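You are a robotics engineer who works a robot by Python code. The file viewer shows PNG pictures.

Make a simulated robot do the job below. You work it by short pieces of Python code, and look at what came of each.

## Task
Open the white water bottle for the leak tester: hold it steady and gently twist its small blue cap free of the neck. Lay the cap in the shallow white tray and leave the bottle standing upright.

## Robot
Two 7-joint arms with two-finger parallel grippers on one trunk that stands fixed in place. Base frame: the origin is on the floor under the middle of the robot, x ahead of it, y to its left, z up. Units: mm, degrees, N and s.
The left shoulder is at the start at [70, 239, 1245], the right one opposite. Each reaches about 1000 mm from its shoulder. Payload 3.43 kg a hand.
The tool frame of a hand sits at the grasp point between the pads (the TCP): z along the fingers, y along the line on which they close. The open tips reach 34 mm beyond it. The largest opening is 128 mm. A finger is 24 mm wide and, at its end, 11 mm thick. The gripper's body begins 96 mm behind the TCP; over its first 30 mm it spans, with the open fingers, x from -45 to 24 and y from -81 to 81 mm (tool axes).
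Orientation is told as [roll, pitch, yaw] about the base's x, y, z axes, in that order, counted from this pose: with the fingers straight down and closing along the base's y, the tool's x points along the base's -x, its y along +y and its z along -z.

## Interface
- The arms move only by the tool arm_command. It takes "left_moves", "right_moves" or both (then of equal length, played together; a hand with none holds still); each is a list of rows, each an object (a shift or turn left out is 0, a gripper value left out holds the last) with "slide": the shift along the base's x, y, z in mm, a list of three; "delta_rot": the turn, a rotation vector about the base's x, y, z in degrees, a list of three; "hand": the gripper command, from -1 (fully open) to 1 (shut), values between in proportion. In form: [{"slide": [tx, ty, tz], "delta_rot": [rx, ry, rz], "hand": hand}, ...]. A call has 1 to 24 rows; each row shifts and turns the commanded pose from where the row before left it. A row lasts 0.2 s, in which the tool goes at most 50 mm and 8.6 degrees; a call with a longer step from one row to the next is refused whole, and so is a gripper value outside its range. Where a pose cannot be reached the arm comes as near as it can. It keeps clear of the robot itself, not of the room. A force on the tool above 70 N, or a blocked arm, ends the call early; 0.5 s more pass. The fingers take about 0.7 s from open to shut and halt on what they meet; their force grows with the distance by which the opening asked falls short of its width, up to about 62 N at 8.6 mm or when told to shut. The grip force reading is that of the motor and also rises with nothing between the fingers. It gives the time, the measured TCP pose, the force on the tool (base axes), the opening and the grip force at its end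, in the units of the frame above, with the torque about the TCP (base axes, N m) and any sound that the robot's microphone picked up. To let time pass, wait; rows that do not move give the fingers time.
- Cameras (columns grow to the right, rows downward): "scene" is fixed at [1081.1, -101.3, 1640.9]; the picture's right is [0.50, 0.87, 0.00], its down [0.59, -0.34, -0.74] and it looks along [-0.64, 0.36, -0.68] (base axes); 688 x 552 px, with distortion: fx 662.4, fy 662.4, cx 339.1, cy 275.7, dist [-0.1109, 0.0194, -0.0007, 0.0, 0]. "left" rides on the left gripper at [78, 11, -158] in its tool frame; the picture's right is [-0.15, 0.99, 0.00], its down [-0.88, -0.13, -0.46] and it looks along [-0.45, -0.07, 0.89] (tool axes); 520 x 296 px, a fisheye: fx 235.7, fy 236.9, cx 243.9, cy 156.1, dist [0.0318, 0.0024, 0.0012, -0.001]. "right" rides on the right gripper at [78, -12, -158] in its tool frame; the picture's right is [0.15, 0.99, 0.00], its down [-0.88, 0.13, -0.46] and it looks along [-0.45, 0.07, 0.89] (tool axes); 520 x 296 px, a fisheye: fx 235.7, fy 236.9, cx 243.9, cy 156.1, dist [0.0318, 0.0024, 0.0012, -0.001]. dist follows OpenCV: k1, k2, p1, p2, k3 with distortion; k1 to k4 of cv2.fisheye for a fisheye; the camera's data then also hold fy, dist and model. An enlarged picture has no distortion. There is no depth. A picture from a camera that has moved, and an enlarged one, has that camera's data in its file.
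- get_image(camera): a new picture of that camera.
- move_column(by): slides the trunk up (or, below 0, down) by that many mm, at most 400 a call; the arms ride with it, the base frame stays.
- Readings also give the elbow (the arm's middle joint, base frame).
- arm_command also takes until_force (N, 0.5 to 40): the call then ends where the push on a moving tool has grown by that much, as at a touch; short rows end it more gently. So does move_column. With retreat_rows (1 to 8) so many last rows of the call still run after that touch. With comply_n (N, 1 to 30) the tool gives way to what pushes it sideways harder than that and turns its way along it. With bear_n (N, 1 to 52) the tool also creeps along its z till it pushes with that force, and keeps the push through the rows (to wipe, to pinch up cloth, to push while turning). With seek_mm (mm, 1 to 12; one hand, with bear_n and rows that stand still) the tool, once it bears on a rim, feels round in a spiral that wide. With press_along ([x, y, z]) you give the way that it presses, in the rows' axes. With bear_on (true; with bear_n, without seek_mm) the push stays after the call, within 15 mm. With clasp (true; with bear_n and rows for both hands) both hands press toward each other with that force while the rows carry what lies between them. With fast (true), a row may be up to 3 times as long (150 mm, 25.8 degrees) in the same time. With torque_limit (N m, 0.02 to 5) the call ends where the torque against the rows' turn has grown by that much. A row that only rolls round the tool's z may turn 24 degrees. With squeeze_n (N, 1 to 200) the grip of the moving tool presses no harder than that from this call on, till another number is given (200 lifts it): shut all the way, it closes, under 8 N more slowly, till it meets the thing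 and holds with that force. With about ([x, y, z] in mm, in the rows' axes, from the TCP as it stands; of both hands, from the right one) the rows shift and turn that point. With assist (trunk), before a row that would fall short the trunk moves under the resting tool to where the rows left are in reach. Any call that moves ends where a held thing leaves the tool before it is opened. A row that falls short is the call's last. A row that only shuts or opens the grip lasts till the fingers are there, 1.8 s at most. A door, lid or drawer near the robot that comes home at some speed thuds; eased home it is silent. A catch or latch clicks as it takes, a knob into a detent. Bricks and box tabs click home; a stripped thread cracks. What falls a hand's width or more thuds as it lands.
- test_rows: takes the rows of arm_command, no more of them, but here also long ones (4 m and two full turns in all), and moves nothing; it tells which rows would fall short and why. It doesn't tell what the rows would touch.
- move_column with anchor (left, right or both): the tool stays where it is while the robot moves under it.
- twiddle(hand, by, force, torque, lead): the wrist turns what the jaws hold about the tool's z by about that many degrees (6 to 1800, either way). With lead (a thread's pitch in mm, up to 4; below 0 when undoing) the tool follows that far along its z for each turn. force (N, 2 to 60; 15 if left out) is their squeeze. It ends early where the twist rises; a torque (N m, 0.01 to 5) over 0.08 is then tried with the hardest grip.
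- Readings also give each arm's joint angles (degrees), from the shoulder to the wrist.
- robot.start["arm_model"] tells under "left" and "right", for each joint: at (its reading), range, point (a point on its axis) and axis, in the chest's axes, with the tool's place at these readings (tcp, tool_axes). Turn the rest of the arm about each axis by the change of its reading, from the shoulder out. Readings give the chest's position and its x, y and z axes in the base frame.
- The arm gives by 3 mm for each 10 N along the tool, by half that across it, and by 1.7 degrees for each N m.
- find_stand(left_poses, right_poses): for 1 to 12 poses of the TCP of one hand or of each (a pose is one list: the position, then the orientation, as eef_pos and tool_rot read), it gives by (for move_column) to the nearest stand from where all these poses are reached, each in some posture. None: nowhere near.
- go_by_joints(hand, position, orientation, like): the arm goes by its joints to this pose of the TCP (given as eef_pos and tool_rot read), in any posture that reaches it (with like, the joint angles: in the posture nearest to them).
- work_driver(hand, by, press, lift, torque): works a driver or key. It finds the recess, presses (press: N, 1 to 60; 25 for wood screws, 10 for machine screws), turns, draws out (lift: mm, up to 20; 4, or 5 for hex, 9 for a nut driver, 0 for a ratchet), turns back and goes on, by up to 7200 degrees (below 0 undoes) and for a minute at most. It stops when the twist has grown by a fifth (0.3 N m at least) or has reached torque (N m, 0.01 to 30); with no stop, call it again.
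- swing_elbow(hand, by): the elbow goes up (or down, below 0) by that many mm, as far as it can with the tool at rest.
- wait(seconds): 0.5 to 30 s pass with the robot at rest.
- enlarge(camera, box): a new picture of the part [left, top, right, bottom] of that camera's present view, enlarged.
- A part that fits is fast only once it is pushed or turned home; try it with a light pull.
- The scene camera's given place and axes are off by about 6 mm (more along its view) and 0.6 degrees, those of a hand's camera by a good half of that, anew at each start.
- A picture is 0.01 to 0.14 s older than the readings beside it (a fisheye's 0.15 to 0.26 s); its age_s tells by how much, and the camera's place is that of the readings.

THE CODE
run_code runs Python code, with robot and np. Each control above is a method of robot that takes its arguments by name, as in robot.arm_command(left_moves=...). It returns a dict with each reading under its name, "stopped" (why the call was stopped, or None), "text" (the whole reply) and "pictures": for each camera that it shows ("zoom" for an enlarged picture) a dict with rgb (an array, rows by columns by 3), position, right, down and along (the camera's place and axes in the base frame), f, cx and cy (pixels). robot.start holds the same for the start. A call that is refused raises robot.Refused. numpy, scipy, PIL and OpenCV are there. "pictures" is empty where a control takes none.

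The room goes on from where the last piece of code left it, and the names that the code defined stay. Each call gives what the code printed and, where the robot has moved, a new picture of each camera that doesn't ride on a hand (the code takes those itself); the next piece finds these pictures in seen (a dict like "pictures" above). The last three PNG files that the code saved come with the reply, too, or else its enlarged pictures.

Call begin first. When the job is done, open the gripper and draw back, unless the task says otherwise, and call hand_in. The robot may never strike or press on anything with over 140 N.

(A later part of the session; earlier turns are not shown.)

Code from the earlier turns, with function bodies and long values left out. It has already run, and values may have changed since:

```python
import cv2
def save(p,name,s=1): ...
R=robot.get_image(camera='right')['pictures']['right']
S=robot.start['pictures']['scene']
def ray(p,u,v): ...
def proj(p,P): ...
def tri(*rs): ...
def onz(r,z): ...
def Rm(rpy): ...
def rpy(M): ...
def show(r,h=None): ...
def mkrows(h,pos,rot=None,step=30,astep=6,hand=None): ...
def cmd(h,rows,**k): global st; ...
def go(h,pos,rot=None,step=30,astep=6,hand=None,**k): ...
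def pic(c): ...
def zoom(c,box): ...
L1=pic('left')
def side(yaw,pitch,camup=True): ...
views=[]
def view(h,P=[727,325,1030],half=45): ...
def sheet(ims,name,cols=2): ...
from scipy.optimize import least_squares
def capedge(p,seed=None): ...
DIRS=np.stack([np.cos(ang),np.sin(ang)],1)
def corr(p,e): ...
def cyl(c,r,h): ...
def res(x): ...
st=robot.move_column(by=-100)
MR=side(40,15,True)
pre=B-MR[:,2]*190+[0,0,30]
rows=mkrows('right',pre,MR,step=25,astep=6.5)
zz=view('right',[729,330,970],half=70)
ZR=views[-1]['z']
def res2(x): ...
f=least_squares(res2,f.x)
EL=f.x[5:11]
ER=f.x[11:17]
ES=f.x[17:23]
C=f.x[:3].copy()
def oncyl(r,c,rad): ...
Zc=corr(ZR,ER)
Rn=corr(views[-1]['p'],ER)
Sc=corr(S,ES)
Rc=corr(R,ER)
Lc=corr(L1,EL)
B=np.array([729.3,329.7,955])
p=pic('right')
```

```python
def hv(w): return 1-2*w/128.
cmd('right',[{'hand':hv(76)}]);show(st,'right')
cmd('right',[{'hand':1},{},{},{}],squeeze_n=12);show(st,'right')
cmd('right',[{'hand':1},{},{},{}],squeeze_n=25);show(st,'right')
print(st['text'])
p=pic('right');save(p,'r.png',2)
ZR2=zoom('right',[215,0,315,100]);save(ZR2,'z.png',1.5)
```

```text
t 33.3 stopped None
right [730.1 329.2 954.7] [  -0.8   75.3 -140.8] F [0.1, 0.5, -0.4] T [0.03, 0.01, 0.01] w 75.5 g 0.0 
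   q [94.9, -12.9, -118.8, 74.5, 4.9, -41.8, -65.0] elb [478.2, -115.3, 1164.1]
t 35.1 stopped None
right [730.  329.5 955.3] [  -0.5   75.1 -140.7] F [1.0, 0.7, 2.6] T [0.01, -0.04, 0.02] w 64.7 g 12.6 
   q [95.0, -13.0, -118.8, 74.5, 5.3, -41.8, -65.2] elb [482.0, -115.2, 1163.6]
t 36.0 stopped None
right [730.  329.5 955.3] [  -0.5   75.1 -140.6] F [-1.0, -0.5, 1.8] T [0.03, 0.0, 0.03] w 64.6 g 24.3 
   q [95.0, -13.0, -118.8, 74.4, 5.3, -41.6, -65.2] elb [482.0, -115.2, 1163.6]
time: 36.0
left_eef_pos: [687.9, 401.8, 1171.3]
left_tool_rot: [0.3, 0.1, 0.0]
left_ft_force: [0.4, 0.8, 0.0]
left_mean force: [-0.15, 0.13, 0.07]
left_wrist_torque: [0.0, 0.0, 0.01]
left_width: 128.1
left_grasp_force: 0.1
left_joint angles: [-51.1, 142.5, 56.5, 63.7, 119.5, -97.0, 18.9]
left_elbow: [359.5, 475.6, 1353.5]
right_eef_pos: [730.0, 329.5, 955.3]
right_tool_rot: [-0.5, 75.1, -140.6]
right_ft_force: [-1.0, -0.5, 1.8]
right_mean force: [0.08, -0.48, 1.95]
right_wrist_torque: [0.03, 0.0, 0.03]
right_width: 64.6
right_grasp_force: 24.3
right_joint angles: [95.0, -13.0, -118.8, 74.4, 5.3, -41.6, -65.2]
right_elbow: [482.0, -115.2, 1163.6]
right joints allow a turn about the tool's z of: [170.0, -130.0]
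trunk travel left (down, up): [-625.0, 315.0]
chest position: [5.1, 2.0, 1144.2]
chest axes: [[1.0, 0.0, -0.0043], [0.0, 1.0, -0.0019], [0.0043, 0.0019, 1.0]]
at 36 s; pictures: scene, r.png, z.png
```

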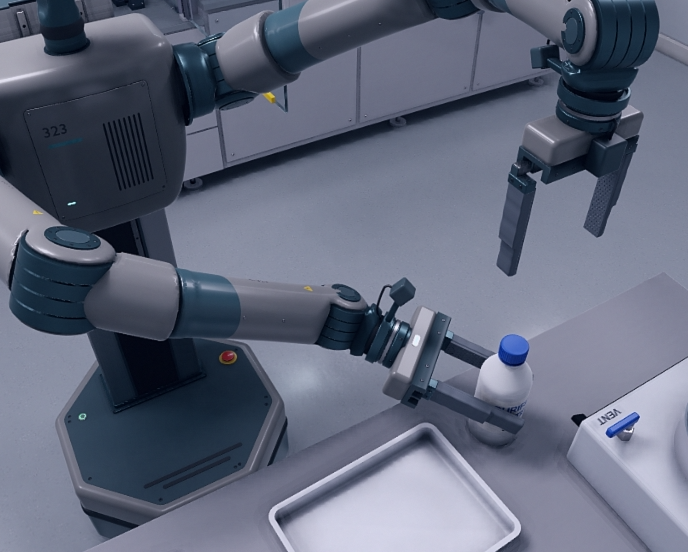

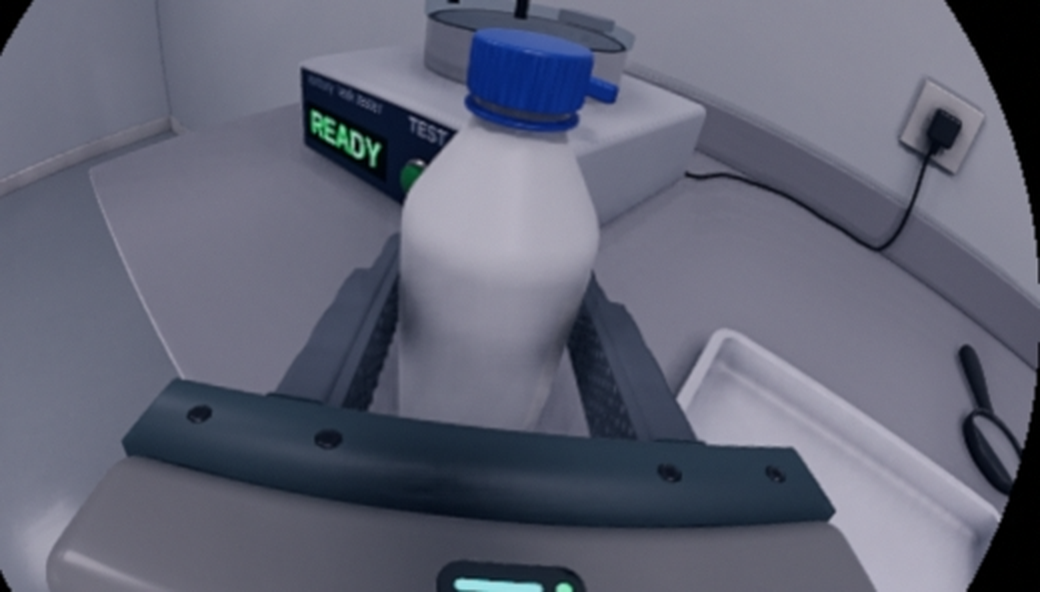

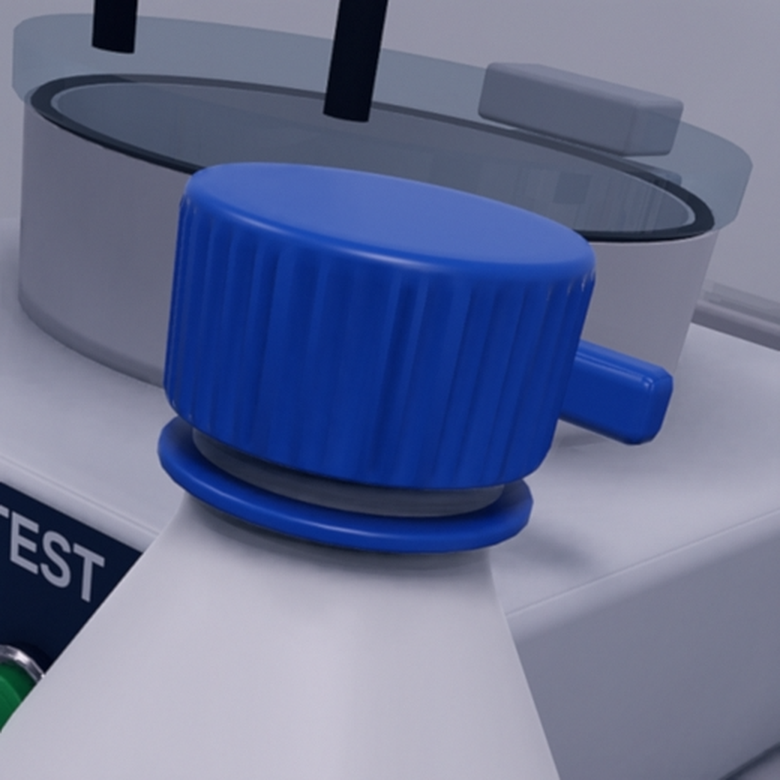

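```python
Zc=corr(ZR2,ER)
o,d=ray(Zc,388/1.5,219/1.5);t=(C[:2]-o[:2])@d[:2]/(d[:2]@d[:2]);print('top centre',o+t*d)
for n,u,v,rad in [('cap top edge',382,272,16.5),('cap bottom',352,478,17),('ring top',348,512,17),('ring bottom',343,543,17)]:
    print(n,oncyl(ray(Zc,u/1.5,v/1.5),C,rad))
print(robot.test_rows(left_moves=mkrows('left',[729.3,329.7,1100],[0,0,0],step=400)+[{'slide':[0,0,-30]},{'slide':[0,0,70]},{'slide':[20,-140,0]},{'slide':[0,0,-220]}])['text'])
go('left',[729.3,329.7,1140],[0,0,0],step=20,hand=hv(52))
go('left',[729.3,329.7,1098],[0,0,0],step=10)
show(st,'right')
p=pic('left');save(p,'l.png',2)
save(zoom('right',[195,0,335,110]),'z.png',1.5)
save(zoom('scene',[440,270,590,390]),'z2.png')
```

```text
top centre [ 728.9  330.3 1049.9]
cap top edge [ 715.6  320.5 1049.3]
cap bottom [ 715.6  319.7 1035.4]
ring top [ 715.7  319.6 1032.8]
ring bottom [ 715.7  319.5 1030.4]
left hand would fall short: row 3, 4, 5 (row 3: joint 1, 2 at its end (1 is at the shoulder); short by 24.0 mm and 0.0 degrees; another posture of the arm reaches the last pose; with assist the robot looks for a place from which the rows are in reach)
t 37.5 stopped None
left [ 723.9  336.4 1142.7] [-0.1 -0.1  0.1] F [1.0, 0.6, -0.2] T [0.0, 0.03, 0.04] w 51.9 g 0.0 
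   q [-65.4, 146.4, 80.1, 59.8, 105.5, -103.3, 26.1] elb [410.6, 450.2, 1293.1]
t 39.1 stopped None
left [ 729.7  331.2 1098. ] [-0.1 -0.1  0. ] F [0.2, 0.4, -0.1] T [0.0, 0.04, -0.02] w 51.9 g 0.1 
   q [-66.3, 145.7, 74.7, 63.4, 107.8, -97.1, 27.6] elb [412.8, 456.1, 1284.7]
t 39.1 stopped None
right [730.2 329.5 955.3] [  -0.5   75.1 -140.6] F [-0.9, -1.0, 1.5] T [0.04, -0.01, 0.01] w 64.6 g 24.4 
   q [95.3, -13.0, -118.8, 74.5, 5.6, -41.6, -65.3] elb [482.0, -115.2, 1163.6]
at 39 s; pictures: scene, l.png, z.png, z2.png
```

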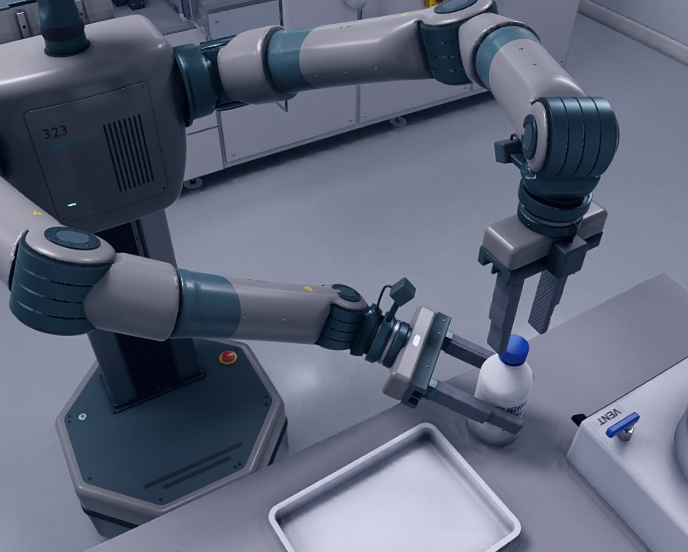

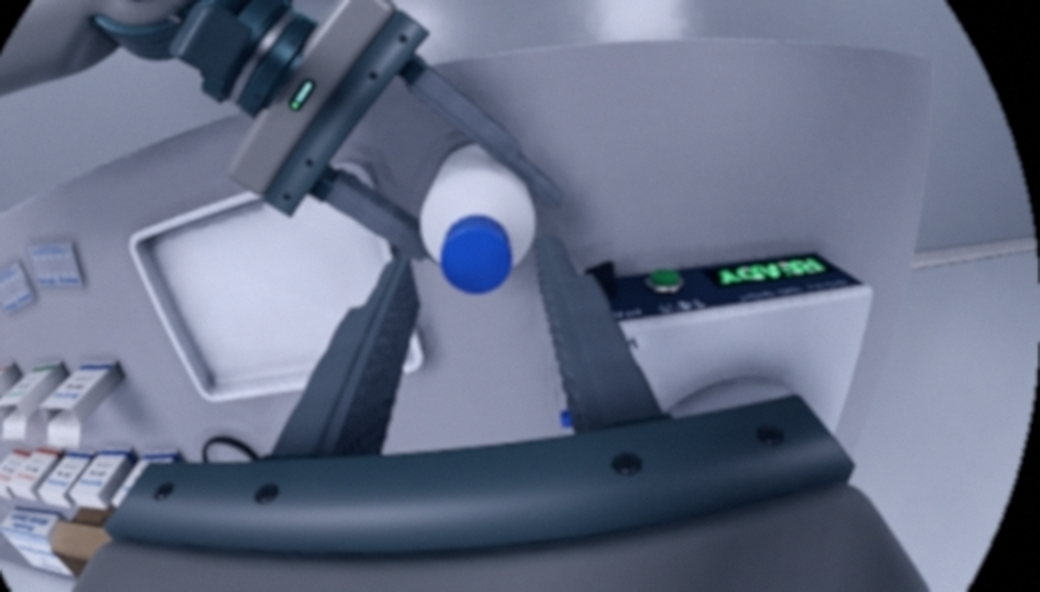

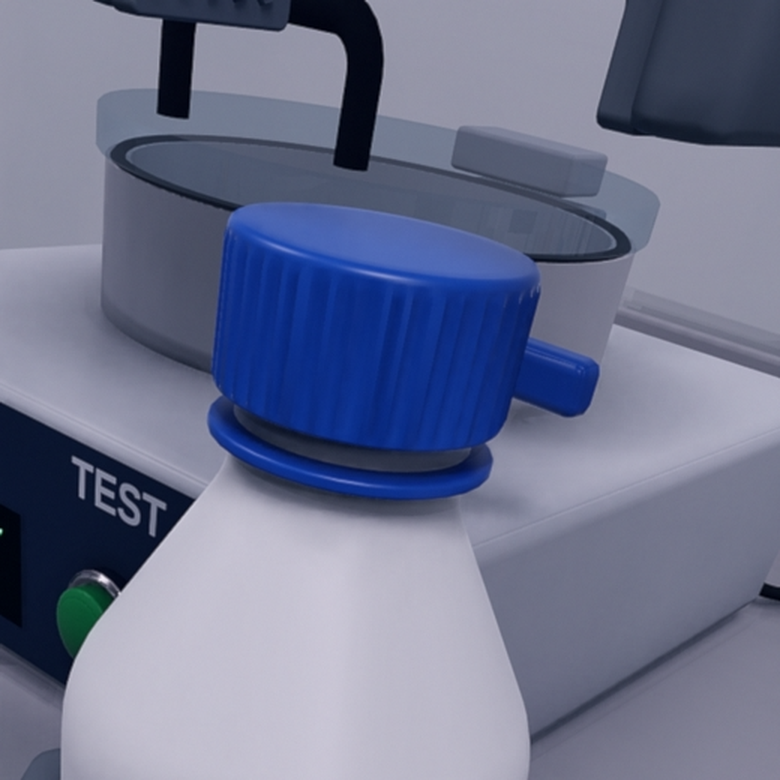

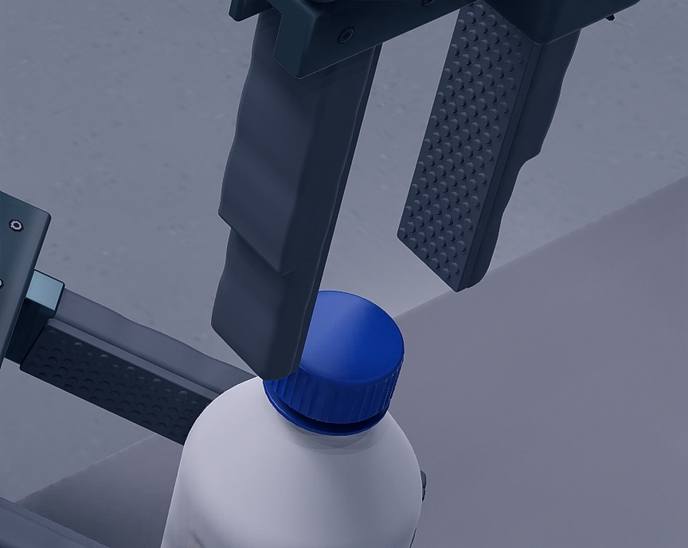

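```python
go('left',[715,350,1140],[0,0,0],step=15)
go('left',[480,560,1200],[0,0,0],step=30)
try:
    st=robot.go_by_joints(hand='left',position=[520,520,1200],orientation=[0,0,0],like=[100,60,-90,90,115,-90,25]);show(st)
except robot.Refused as e: print('refused',e)
```

```text
t 40.6 stopped None
left [ 715.3  350.3 1140.2] [-0.1 -0.1  0. ] F [-0.5, 0.6, -0.1] T [-0.01, -0.01, -0.03] w 51.9 g 0.0 
   q [-58.6, 145.7, 65.6, 62.6, 114.9, -96.7, 24.1] elb [394.3, 458.0, 1323.3]
t 43.3 stopped None
left [ 480.9  558.6 1197.4] [ 0.  -0.1  0. ] F [0.5, 0.5, -0.4] T [0.0, -0.01, -0.01] w 51.9 g 0.1 
   q [-17.2, 116.6, 35.8, 90.0, 115.9, -104.8, 15.6] elb [158.3, 612.9, 1337.4]
t 51.4 stopped None
left [ 518.9  520.7 1200.4] [-0.1 -0.1  0.1] F [-0.1, 0.5, -0.2] T [-0.02, -0.01, 0.01] w 51.9 g 0.1 
   q [133.4, 64.8, -104.4, 87.9, 107.5, -115.4, 24.6] elb [230.2, 614.8, 1285.6]
right [730.5 329.1 956.6] [  -0.5   75.2 -140.5] F [2.0, -0.8, 2.7] T [0.07, -0.04, 0.01] w 64.6 g 23.6 
   q [94.9, -12.9, -118.8, 74.3, 5.2, -41.6, -65.2] elb [483.0, -116.2, 1164.3]
at 51 s; pictures: scene
```

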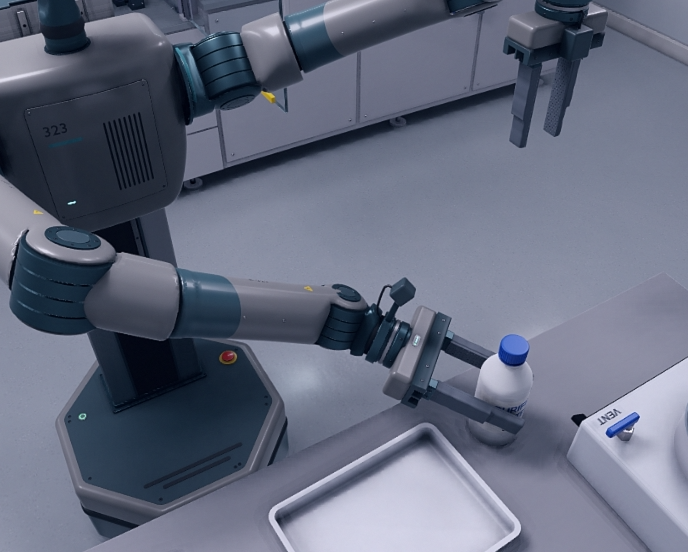

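```python
print(robot.test_rows(left_moves=mkrows('left',[729.3,329.7,1150],[0,0,0],step=400)+[{'slide':[0,0,-80]},{'slide':[0,0,70]},{'slide':[20,-140,0]},{'slide':[0,0,-220]}])['text'])
go('left',[729.3,329.7,1150],[0,0,0],step=25)
go('left',[729.3,329.7,1095],[0,0,0],step=10)
print(st['text'])
p=pic('left');save(p,'l.png',2)
c=proj(p,C)[0]
ZL=zoom('left',[c[0]-45,c[1]-45,c[0]+45,c[1]+45]);save(ZL,'z.png')
def fitcap(obs,zt=1050):
    def r(x):
        return np.concatenate([(proj(corr(p,E),cyl(np.r_[x[:2],zt],17.3,21))@DIRS.T).max(0)-((capedge(p)@DIRS.T).max(0)+.5) for p,E in obs])
    g=least_squares(r,C[:2]);return g.x,np.abs(g.fun).max()
print(fitcap([(ZL,EL)]))
```

```text
every row is in reach
t 54.5 stopped None
left [ 729.7  330.  1150. ] [ 0.1  0.1 -0.1] F [-0.9, -0.5, -0.2] T [-0.02, -0.01, 0.0] w 51.9 g 0.1 
   q [119.3, 30.8, -110.9, 57.0, 113.5, -99.4, 23.5] elb [407.5, 432.1, 1322.3]
t 56.1 stopped None
left [ 729.4  328.3 1094.7] [ 0.1  0.  -0.1] F [0.4, 0.4, 0.5] T [0.04, 0.02, 0.04] w 51.9 g 0.1 
   q [116.6, 33.3, -112.2, 63.6, 112.5, -93.8, 26.6] elb [409.1, 451.6, 1299.6]
time: 56.1
left_eef_pos: [729.4, 328.3, 1094.7]
left_tool_rot: [0.1, 0.0, -0.1]
left_ft_force: [0.4, 0.4, 0.5]
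left_wrist_torque: [0.04, 0.02, 0.04]
left_width: 51.9
left_grasp_force: 0.1
left_joint angles: [116.6, 33.3, -112.2, 63.6, 112.5, -93.8, 26.6]
left_elbow: [409.1, 451.6, 1299.6]
right_eef_pos: [730.2, 329.2, 956.6]
right_tool_rot: [-0.6, 75.2, -140.6]
right_ft_force: [1.9, 0.6, 1.6]
right_wrist_torque: [-0.01, -0.02, -0.01]
right_width: 64.6
right_grasp_force: 23.7
right_joint angles: [95.2, -13.0, -118.7, 74.6, 5.5, -41.8, -65.4]
right_elbow: [480.5, -114.2, 1166.8]
left joints allow a turn about the tool's z of: [200.0, -150.0]
trunk travel left (down, up): [-625.0, 315.0]
chest position: [6.1, 2.0, 1144.9]
chest axes: [[1.0, 0.0, -0.0048], [0.0, 1.0, -0.0019], [0.0048, 0.0019, 1.0]]
(array([728.8, 330.7]), np.float64(1.9520077521182202))
at 56 s; pictures: scene, l.png, z.png
```

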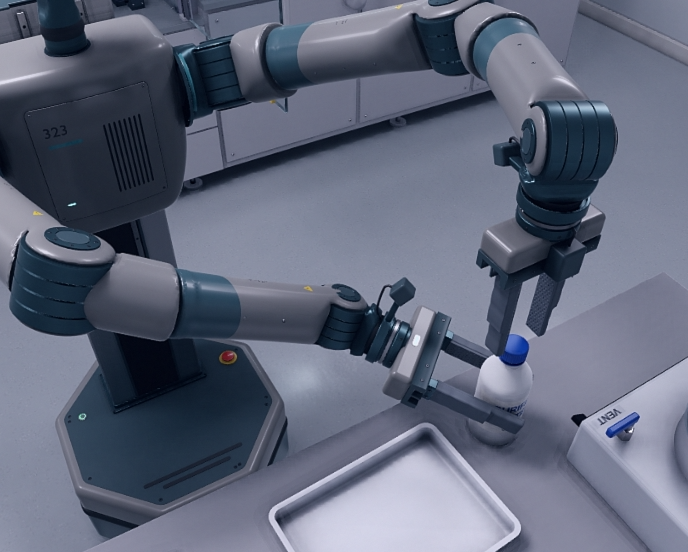

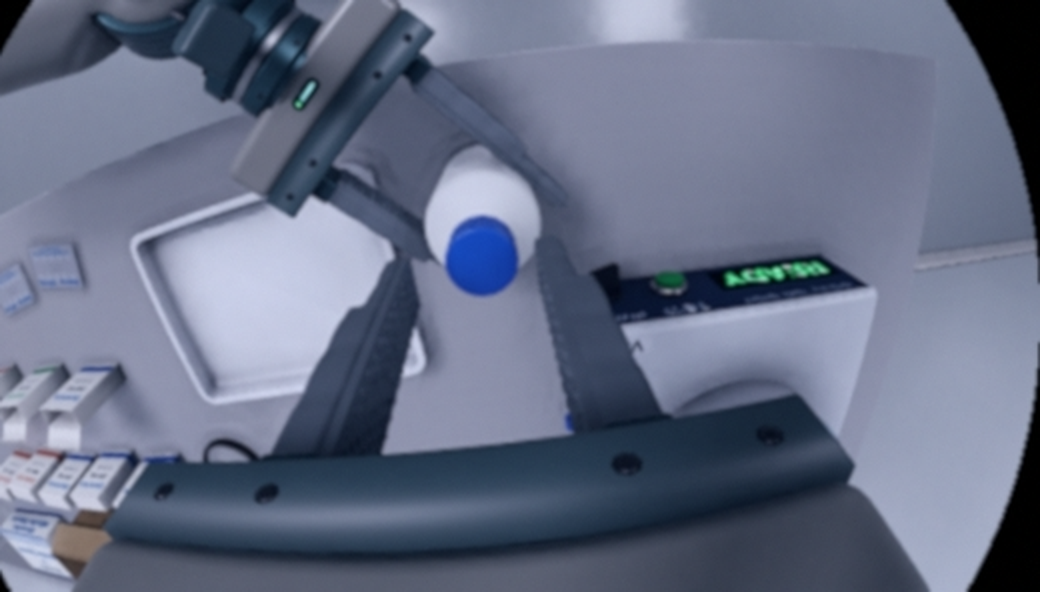

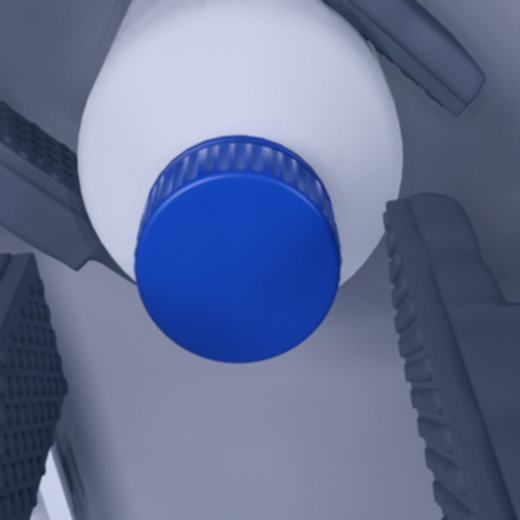

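```python
C2=np.array([729.0,330.4])
go('left',[*C2,1095],[0,0,40],step=10)
go('left',[*C2,1071],[0,0,40],step=6,until_force=4)
go('left',[*C2,1071],[0,0,40],step=6)
def look(name='z.png'):
    a=zoom('right',[190,0,340,110]);p=pic('left');c=proj(p,C)[0]
    b=zoom('left',[c[0]-55,c[1]-55,c[0]+55,c[1]+55])
    s=zoom('scene',[440,290,590,450])
    sheet([a['rgb'],b['rgb'],s['rgb']],name,cols=3);return a,b,s
a,b,s=look()
print(fitcap([(b,EL)]))
```

```text
t 58.1 stopped None
left [ 729.   330.5 1094.6] [ 0.   0.2 40.2] F [-0.1, 0.2, 0.0] T [-0.02, -0.02, -0.01] w 51.9 g 0.1 
   q [118.5, 32.9, -116.9, 64.0, 115.6, -91.4, 65.9] elb [406.9, 448.4, 1313.0]
t 59.6 stopped None
left [ 728.3  330.1 1071. ] [ 0.   0.2 40.2] F [-0.5, 0.3, 0.0] T [-0.01, 0.01, -0.01] w 51.9 g 0.1 
   q [116.9, 33.8, -116.8, 65.9, 114.4, -89.4, 67.0] elb [409.9, 455.0, 1303.0]
t 60.0 stopped None
left [ 728.7  330.5 1070.6] [-0.2 -0.4 39.7] F [0.5, -1.3, -0.4] T [0.01, -0.03, 0.04] w 51.9 g 0.1 
   q [117.0, 34.0, -116.7, 66.6, 114.0, -88.9, 66.9] elb [406.4, 455.5, 1302.7]
(array([730., 331.]), np.float64(1.261326064951902))
at 60 s; pictures: scene
```

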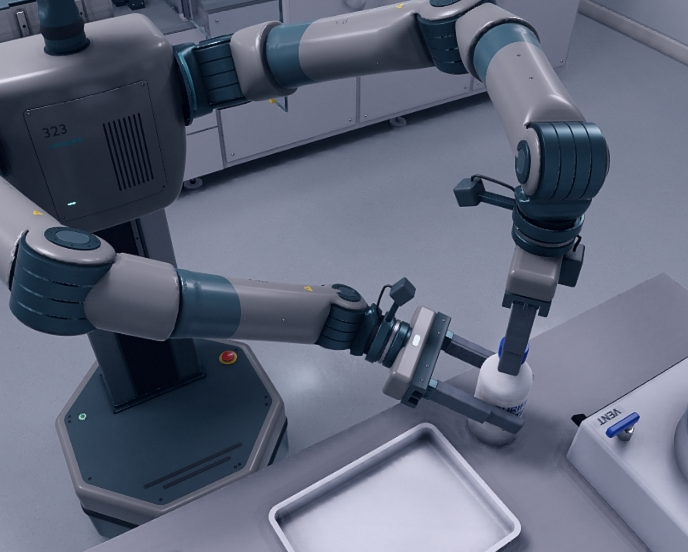

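View /workdir/runs/start0/z.png

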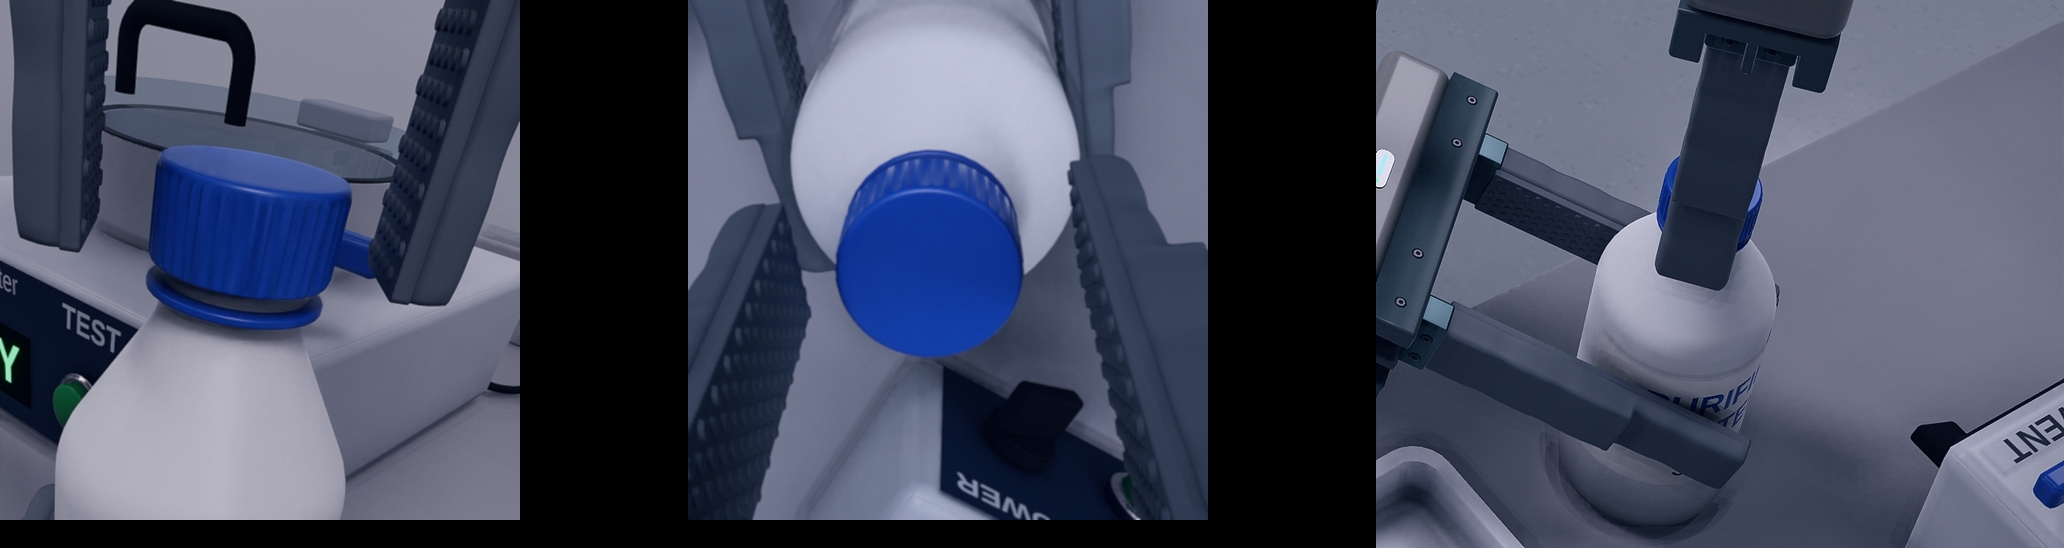

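```python
def look(name='z.png'):
    a=zoom('right',[190,0,340,110]);p=pic('left');c=proj(p,C)[0]
    b=zoom('left',[c[0]-55,c[1]-55,c[0]+55,c[1]+55])
    s=zoom('scene',[440,310,590,460])
    sheet([a['rgb'],b['rgb'],cv2.resize(s['rgb'],(520,415)),pic('right')['rgb']],name,cols=2);return a,b,s
def line(): print(st['time'],st['stopped'],'L',np.array(st['left_eef_pos']),st['left_tool_rot'][2],'F',st['left_ft_force'],'T',st['left_wrist_torque'],'w',st['left_width'],st['left_grasp_force'],'| R F',st['right_ft_force'],'Tz',st['right_wrist_torque'][2],st['right_width'])
go('left',[729.5,330.6,1070.5],[0,0,-50],astep=8,hand=hv(44))
cmd('left',[{'hand':1},{},{},{}],squeeze_n=12);line()
cmd('left',[{'hand':1},{},{}],squeeze_n=30);line()
for i in range(5):
    cmd('left',[{'delta_rot':[0,0,2],'slide':[0,0,3*2/360]}]*3,torque_limit=1.2);line()
    if st['stopped']:break
print(st['text'])
a,b,s=look('k1.png')
```

```text
t 63.0 stopped None
left [ 730.1  331.8 1070.8] [  0.   -0.1 -49.7] F [0.1, -0.9, -0.2] T [0.0, 0.0, 0.03] w 43.9 g 0.1 
   q [113.3, 34.8, -109.1, 65.3, 109.3, -93.0, -21.9] elb [411.9, 460.4, 1281.2]
64.8 None L [ 729.6  330.2 1070.8] -49.7 F [-1.3, 0.0, -0.6] T [0.06, -0.02, -0.01] w 33.1 8.1 | R F [2.0, 0.3, 2.7] Tz 0.06 64.6
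65.5 None L [ 729.1  330.1 1070.7] -49.8 F [-0.2, 0.4, 0.7] T [0.1, -0.06, 0.01] w 32.3 28.0 | R F [0.9, -0.6, 1.5] Tz 0.02 64.6
66.6 None L [ 729.4  330.5 1070.8] -45.2 F [-1.3, 0.8, 0.6] T [0.01, 0.02, -0.73] w 32.8 27.9 | R F [2.1, -0.6, 1.4] Tz 0.74 64.6
67.7 None L [ 729.7  330.4 1070.8] -39.5 F [-2.3, -0.3, 1.9] T [-0.01, 0.06, -0.74] w 32.7 27.2 | R F [1.9, -0.1, 2.0] Tz 0.75 64.6
69.0 None L [ 729.7  330.5 1070.8] -33.3 F [-2.1, -0.3, 1.1] T [-0.03, 0.06, -0.81] w 32.3 26.3 | R F [2.4, -1.0, 2.5] Tz 0.71 64.6
70.0 None L [ 729.2  330.  1070.8] -26.8 F [-0.5, -0.6, -0.4] T [-0.08, 0.08, -0.54] w 32.3 26.1 | R F [1.7, -0.4, 2.3] Tz 0.58 64.6
71.2 None L [ 729.6  330.5 1071. ] -20.7 F [-1.9, 0.2, 0.5] T [0.0, 0.14, -0.34] w 32.3 26.4 | R F [1.0, 0.1, 2.2] Tz 0.37 64.6
time: 71.2
left_eef_pos: [729.6, 330.5, 1071.0]
left_tool_rot: [-0.1, 0.2, -20.7]
left_ft_force: [-1.9, 0.2, 0.5]
left_wrist_torque: [0.0, 0.14, -0.34]
left_width: 32.3
left_grasp_force: 26.4
left_joint angles: [114.2, 34.3, -111.2, 65.1, 110.7, -92.3, 6.9]
left_elbow: [413.8, 457.0, 1287.6]
right_eef_pos: [730.4, 329.3, 956.7]
right_tool_rot: [-0.9, 75.1, -140.4]
right_ft_force: [1.0, 0.1, 2.2]
right_wrist_torque: [0.04, 0.03, 0.37]
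right_width: 64.6
right_grasp_force: 23.8
right_joint angles: [95.0, -12.8, -118.7, 74.4, 5.0, -41.0, -65.3]
right_elbow: [481.9, -117.3, 1165.9]
left joints allow a turn about the tool's z of: [180.0, -170.0]
trunk travel left (down, up): [-625.0, 315.0]
chest position: [6.6, 2.7, 1145.1]
chest axes: [[1.0, 0.0001, -0.0047], [-0.0001, 1.0, -0.002], [0.0047, 0.002, 1.0]]
at 71 s; pictures: scene, k1.png
```

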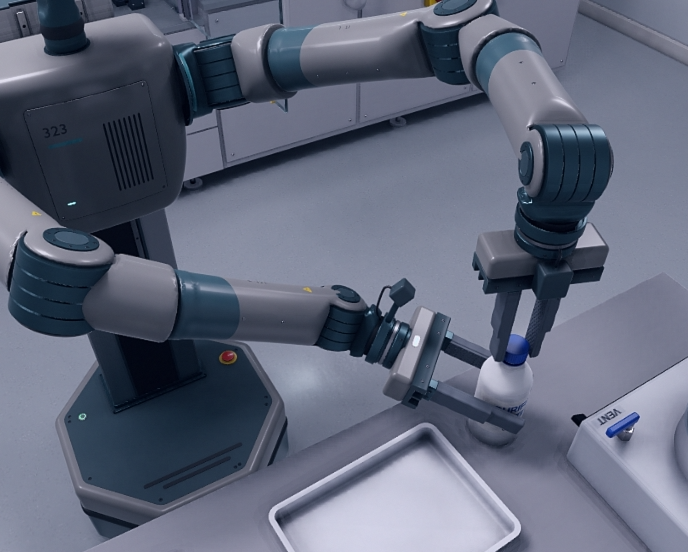

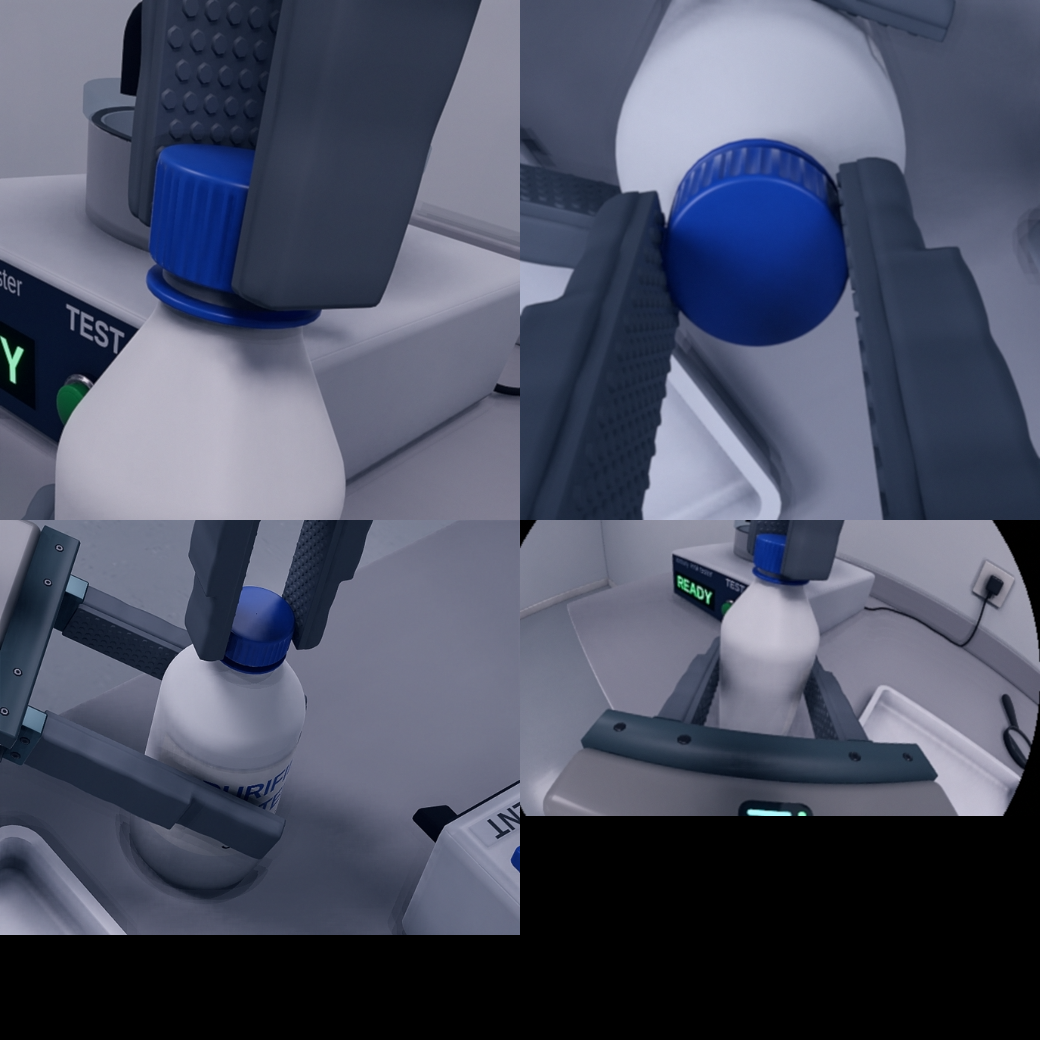

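```python
def turn(deg,lead=3,per=6):
    n=int(round(abs(deg)/per));d=deg/n
    cmd('left',[{'delta_rot':[0,0,d],'slide':[0,0,lead*d/360]}]*n,torque_limit=1.0);line()
for i in range(5):
    turn(30)
    if st['stopped']:break
a,b,s=look('k2.png')
```

```text
72.7 None L [ 730.8  330.7 1070.7] 10.1 F [-1.5, -1.5, 0.1] T [-0.04, 0.03, -0.04] w 32.3 27.1 | R F [2.1, 0.9, 3.3] Tz 0.05 64.6
74.3 None L [ 730.5  330.5 1071. ] 40.0 F [-0.4, -1.3, 0.3] T [-0.08, 0.0, 0.01] w 32.3 26.4 | R F [0.6, 2.1, 2.2] Tz 0.06 64.6
75.9 None L [ 730.5  331.3 1071.8] 70.0 F [0.0, -1.2, -2.0] T [-0.05, 0.1, -0.01] w 32.3 26.4 | R F [0.5, 0.5, 2.8] Tz 0.03 64.6
77.6 None L [ 730.8  331.4 1072.1] 100.0 F [-1.5, 0.4, 0.5] T [0.0, 0.09, -0.04] w 32.3 25.9 | R F [1.1, 0.9, 2.6] Tz 0.02 64.6
79.1 None L [ 729.8  330.5 1074.2] 130.0 F [-0.7, -2.7, -3.1] T [-0.18, 0.05, -0.03] w 32.3 26.2 | R F [-0.3, 1.3, 3.6] Tz 0.07 64.6
at 79 s; pictures: scene, k2.png
```

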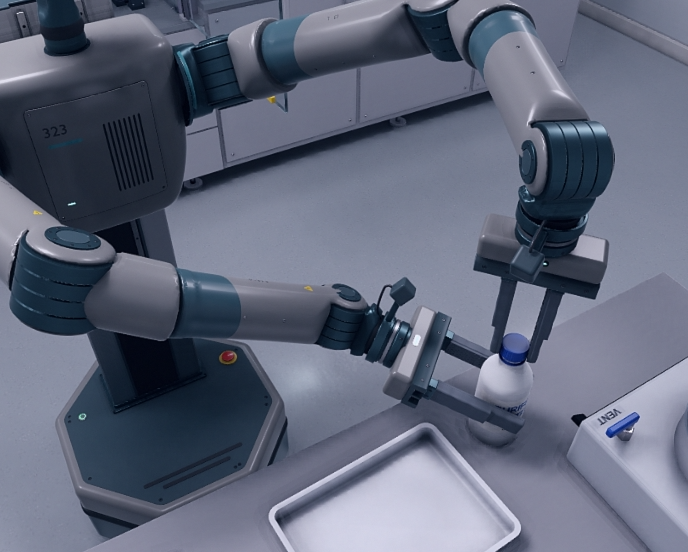

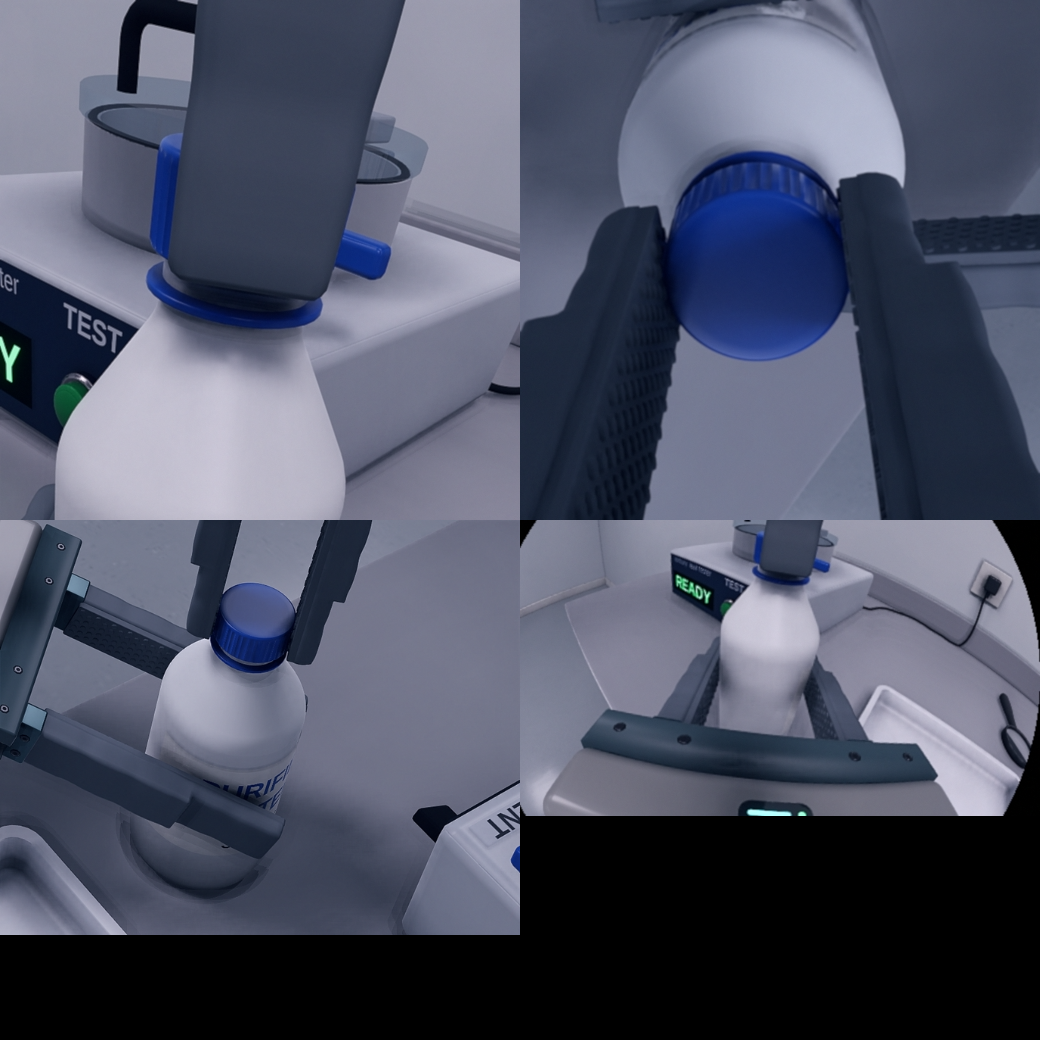

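```python
def stroke(zg):
    cmd('left',[{'hand':hv(44)}])
    cmd('left',[{'delta_rot':[0,0,-15]}]*12)
    go('left',[729.8,330.6,zg],[0,0,-50])
    cmd('left',[{'hand':1},{},{},{}],squeeze_n=20);line()
    for i in range(3):
        turn(60,lead=3)
        if st['stopped']:break
stroke(1072.5)
a,b,s=look('k3.png')
z0=st['left_eef_pos'][2]
cmd('left',[{'slide':[0,0,0.5]}]*6,until_force=3);line()
print(st['text'][:300])
```

```text
t 83.9 stopped None
left [ 730.3  331.1 1072.1] [  0.2  -0.1 -50.4] F [-0.1, 0.1, -0.6] T [-0.01, 0.01, 0.02] w 44.4 g 0.0 
   q [112.5, 35.1, -106.9, 65.6, 107.7, -94.0, -21.8] elb [412.1, 461.0, 1278.1]
85.6 None L [ 729.9  330.9 1072. ] -50.4 F [0.1, -0.7, 0.4] T [-0.13, 0.11, -0.01] w 32.6 15.7 | R F [0.4, 1.2, 0.6] Tz 0.0 64.6
88.2 None L [ 729.9  330.7 1072.6] 9.6 F [1.1, -0.2, 0.3] T [0.07, -0.04, -0.01] w 32.6 15.6 | R F [0.1, 1.4, 2.8] Tz 0.05 64.6
90.7 None L [ 729.5  330.9 1075. ] 69.8 F [-0.7, -0.8, -0.9] T [0.01, 0.02, 0.03] w 32.6 16.0 | R F [-0.7, 0.9, 3.1] Tz 0.0 64.6
93.4 None L [ 730.   331.  1075.3] 129.8 F [-0.3, 0.4, -0.3] T [0.01, -0.01, 0.0] w 32.6 16.0 | R F [-0.4, -0.4, 1.9] Tz 0.03 64.6
95.1 None L [ 730.4  330.7 1078.6] 129.6 F [-0.1, -1.4, 0.0] T [-0.04, -0.04, 0.01] w 32.6 15.5 | R F [-0.2, 0.6, 1.6] Tz 0.01 64.6
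time: 95.1
left_eef_pos: [730.4, 330.7, 1078.6]
left_tool_rot: [0.4, -0.1, 129.6]
left_ft_force: [-0.1, -1.4, 0.0]
left_wrist_torque: [-0.04, -0.04, 0.01]
left_width: 32.6
left_grasp_force: 15.5
left_joint angles: [121.0, 31.3, -126.0, 64.5, 121.6, -86.1, 153.4]
left_elbow: [404.4, 436.8, 1325.2]
ri
at 95 s; pictures: scene, k3.png
```

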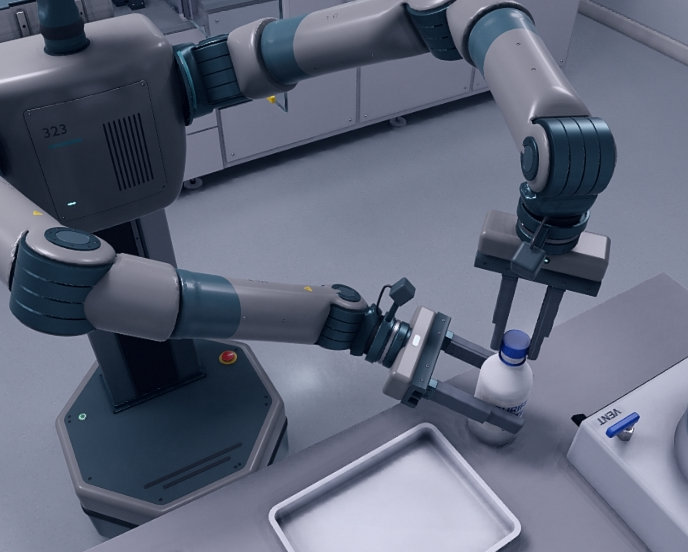

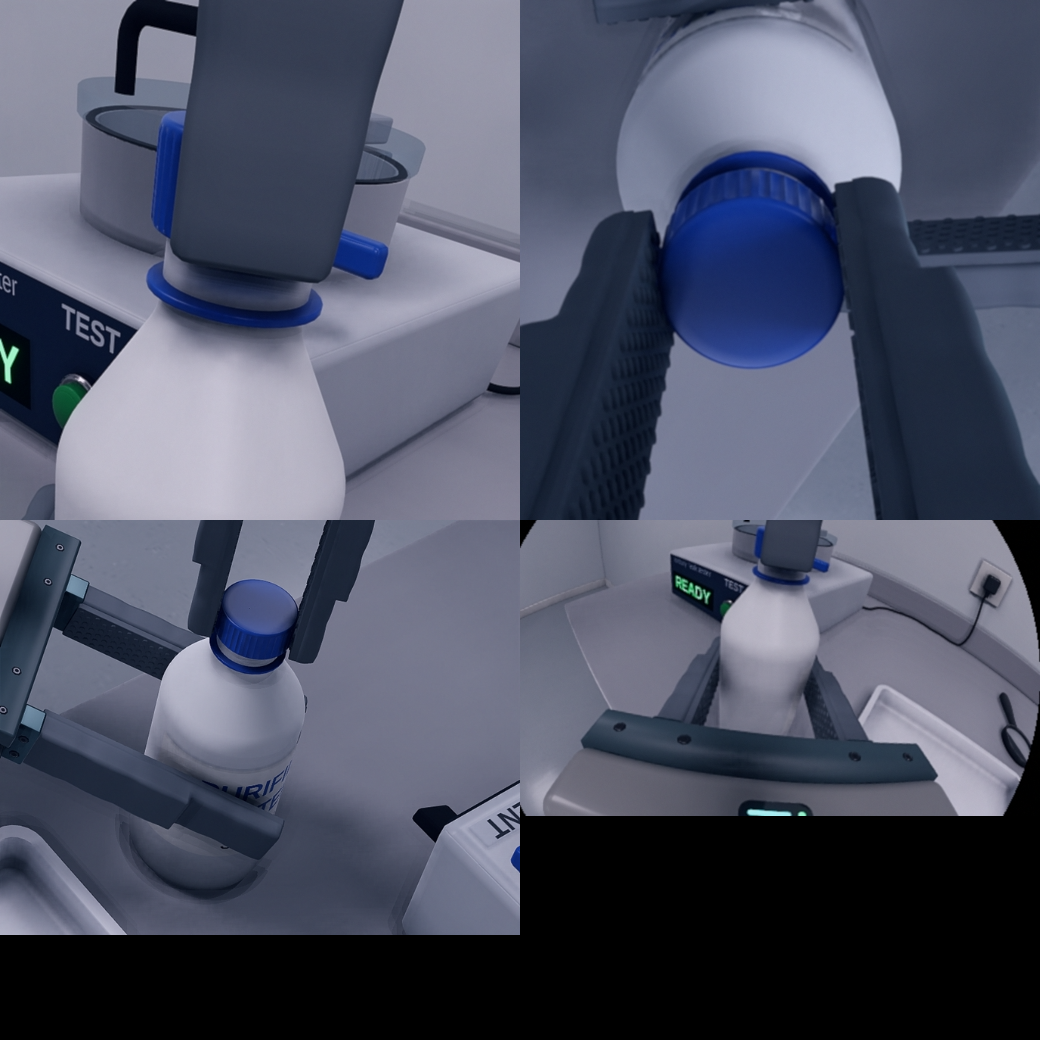

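```python
cmd('left',[{'slide':[0,0,1.5]}]*8,until_force=3);line()
if not st['stopped']:
    cmd('left',[{'slide':[0,0,4]}]*5,until_force=3);line()
a,b,s=look('k4.png')
```

```text
97.0 None L [ 729.4  330.6 1089. ] 129.8 F [-0.5, -0.1, -0.2] T [0.03, -0.01, 0.01] w 32.6 15.9 | R F [0.0, 0.0, 2.1] Tz -0.04 64.6
98.5 None L [ 731.8  330.1 1109.5] 129.7 F [0.5, 0.8, 0.4] T [0.02, 0.0, -0.01] w 32.6 15.4 | R F [0.9, 0.3, 2.0] Tz -0.01 64.6
at 99 s; pictures: scene, k4.png
```

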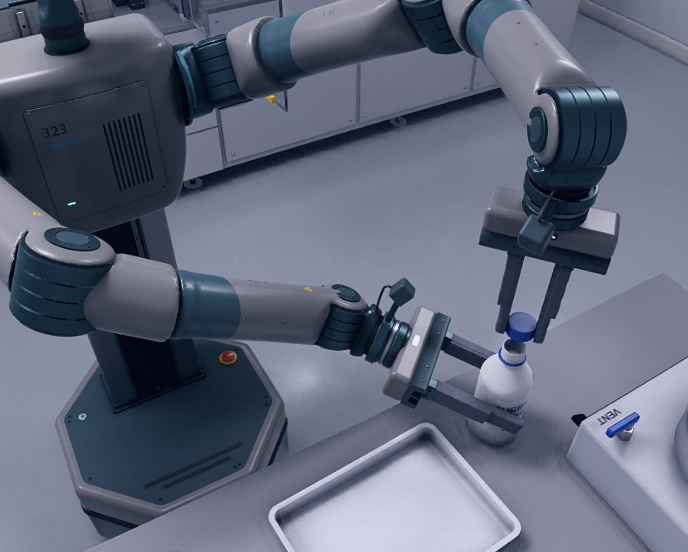

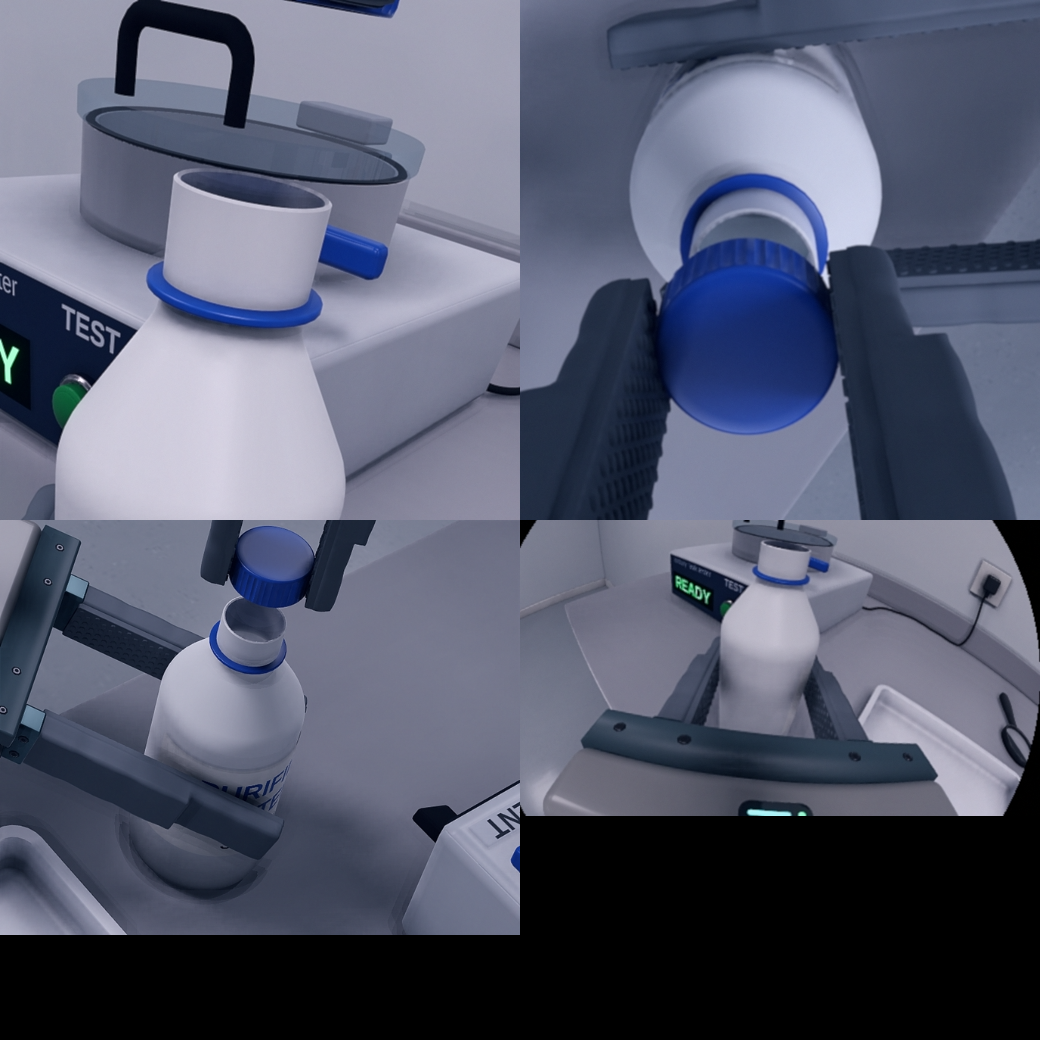

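```python
go('left',[730,330,1150],step=10)
cmd('right',[{'hand':1},{},{}],squeeze_n=8);line()
cmd('right',[{'hand':hv(72)},{}]);line()
cmd('right',[{'hand':-1},{}]);line()
go('right',B-MR[:,2]*150+[0,0,10],MR,step=12,until_force=5)
print(robot.test_rows(right_moves=mkrows('right',[560,-130,1080],side(15,15,True),step=100,astep=20))['text'])
save(pic('right'),'r.png',2)
```

```text
t 100.0 stopped None
left [ 726.3  330.4 1150.3] [  0.5  -0.2 129.7] F [-0.4, 0.2, 0.3] T [0.03, 0.03, -0.02] w 32.6 g 15.8 
   q [124.7, 28.7, -124.7, 57.5, 123.7, -93.8, 150.3] elb [399.5, 424.4, 1350.4]
100.7 None L [ 726.2  330.5 1150.6] 129.7 F [0.0, -0.1, -0.2] T [0.03, 0.0, -0.01] w 32.6 15.8 | R F [-1.6, 0.0, 2.8] Tz 0.01 64.7
101.6 None L [ 726.4  330.5 1150.4] 129.7 F [0.9, 0.5, -0.4] T [-0.01, 0.01, -0.02] w 32.6 15.5 | R F [0.0, -0.3, -0.6] Tz 0.02 71.5
102.5 None L [ 726.5  330.6 1150.3] 129.8 F [-0.5, 0.5, -0.4] T [-0.01, 0.0, 0.0] w 32.6 15.5 | R F [0.4, 1.3, -1.5] Tz -0.01 127.8
t 109.1 stopped None
right [ 616.8  235.5 1002.9] [  -0.6   75.1 -140.6] F [0.3, 0.1, -0.5] T [0.0, 0.01, 0.0] w 127.8 g 0.0 
   q [103.3, -1.0, -116.7, 109.9, 6.3, -62.7, -64.0] elb [488.0, -202.7, 1230.0]
right hand would fall short: row 4 (row 4: joint 4 at its end (1 is at the shoulder); short by 88.0 mm and 6.0 degrees; the last pose is in reach with the trunk moved by 150.0 mm; with assist the robot looks for a place from which the rows are in reach)
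at 109 s; pictures: scene, r.png
```

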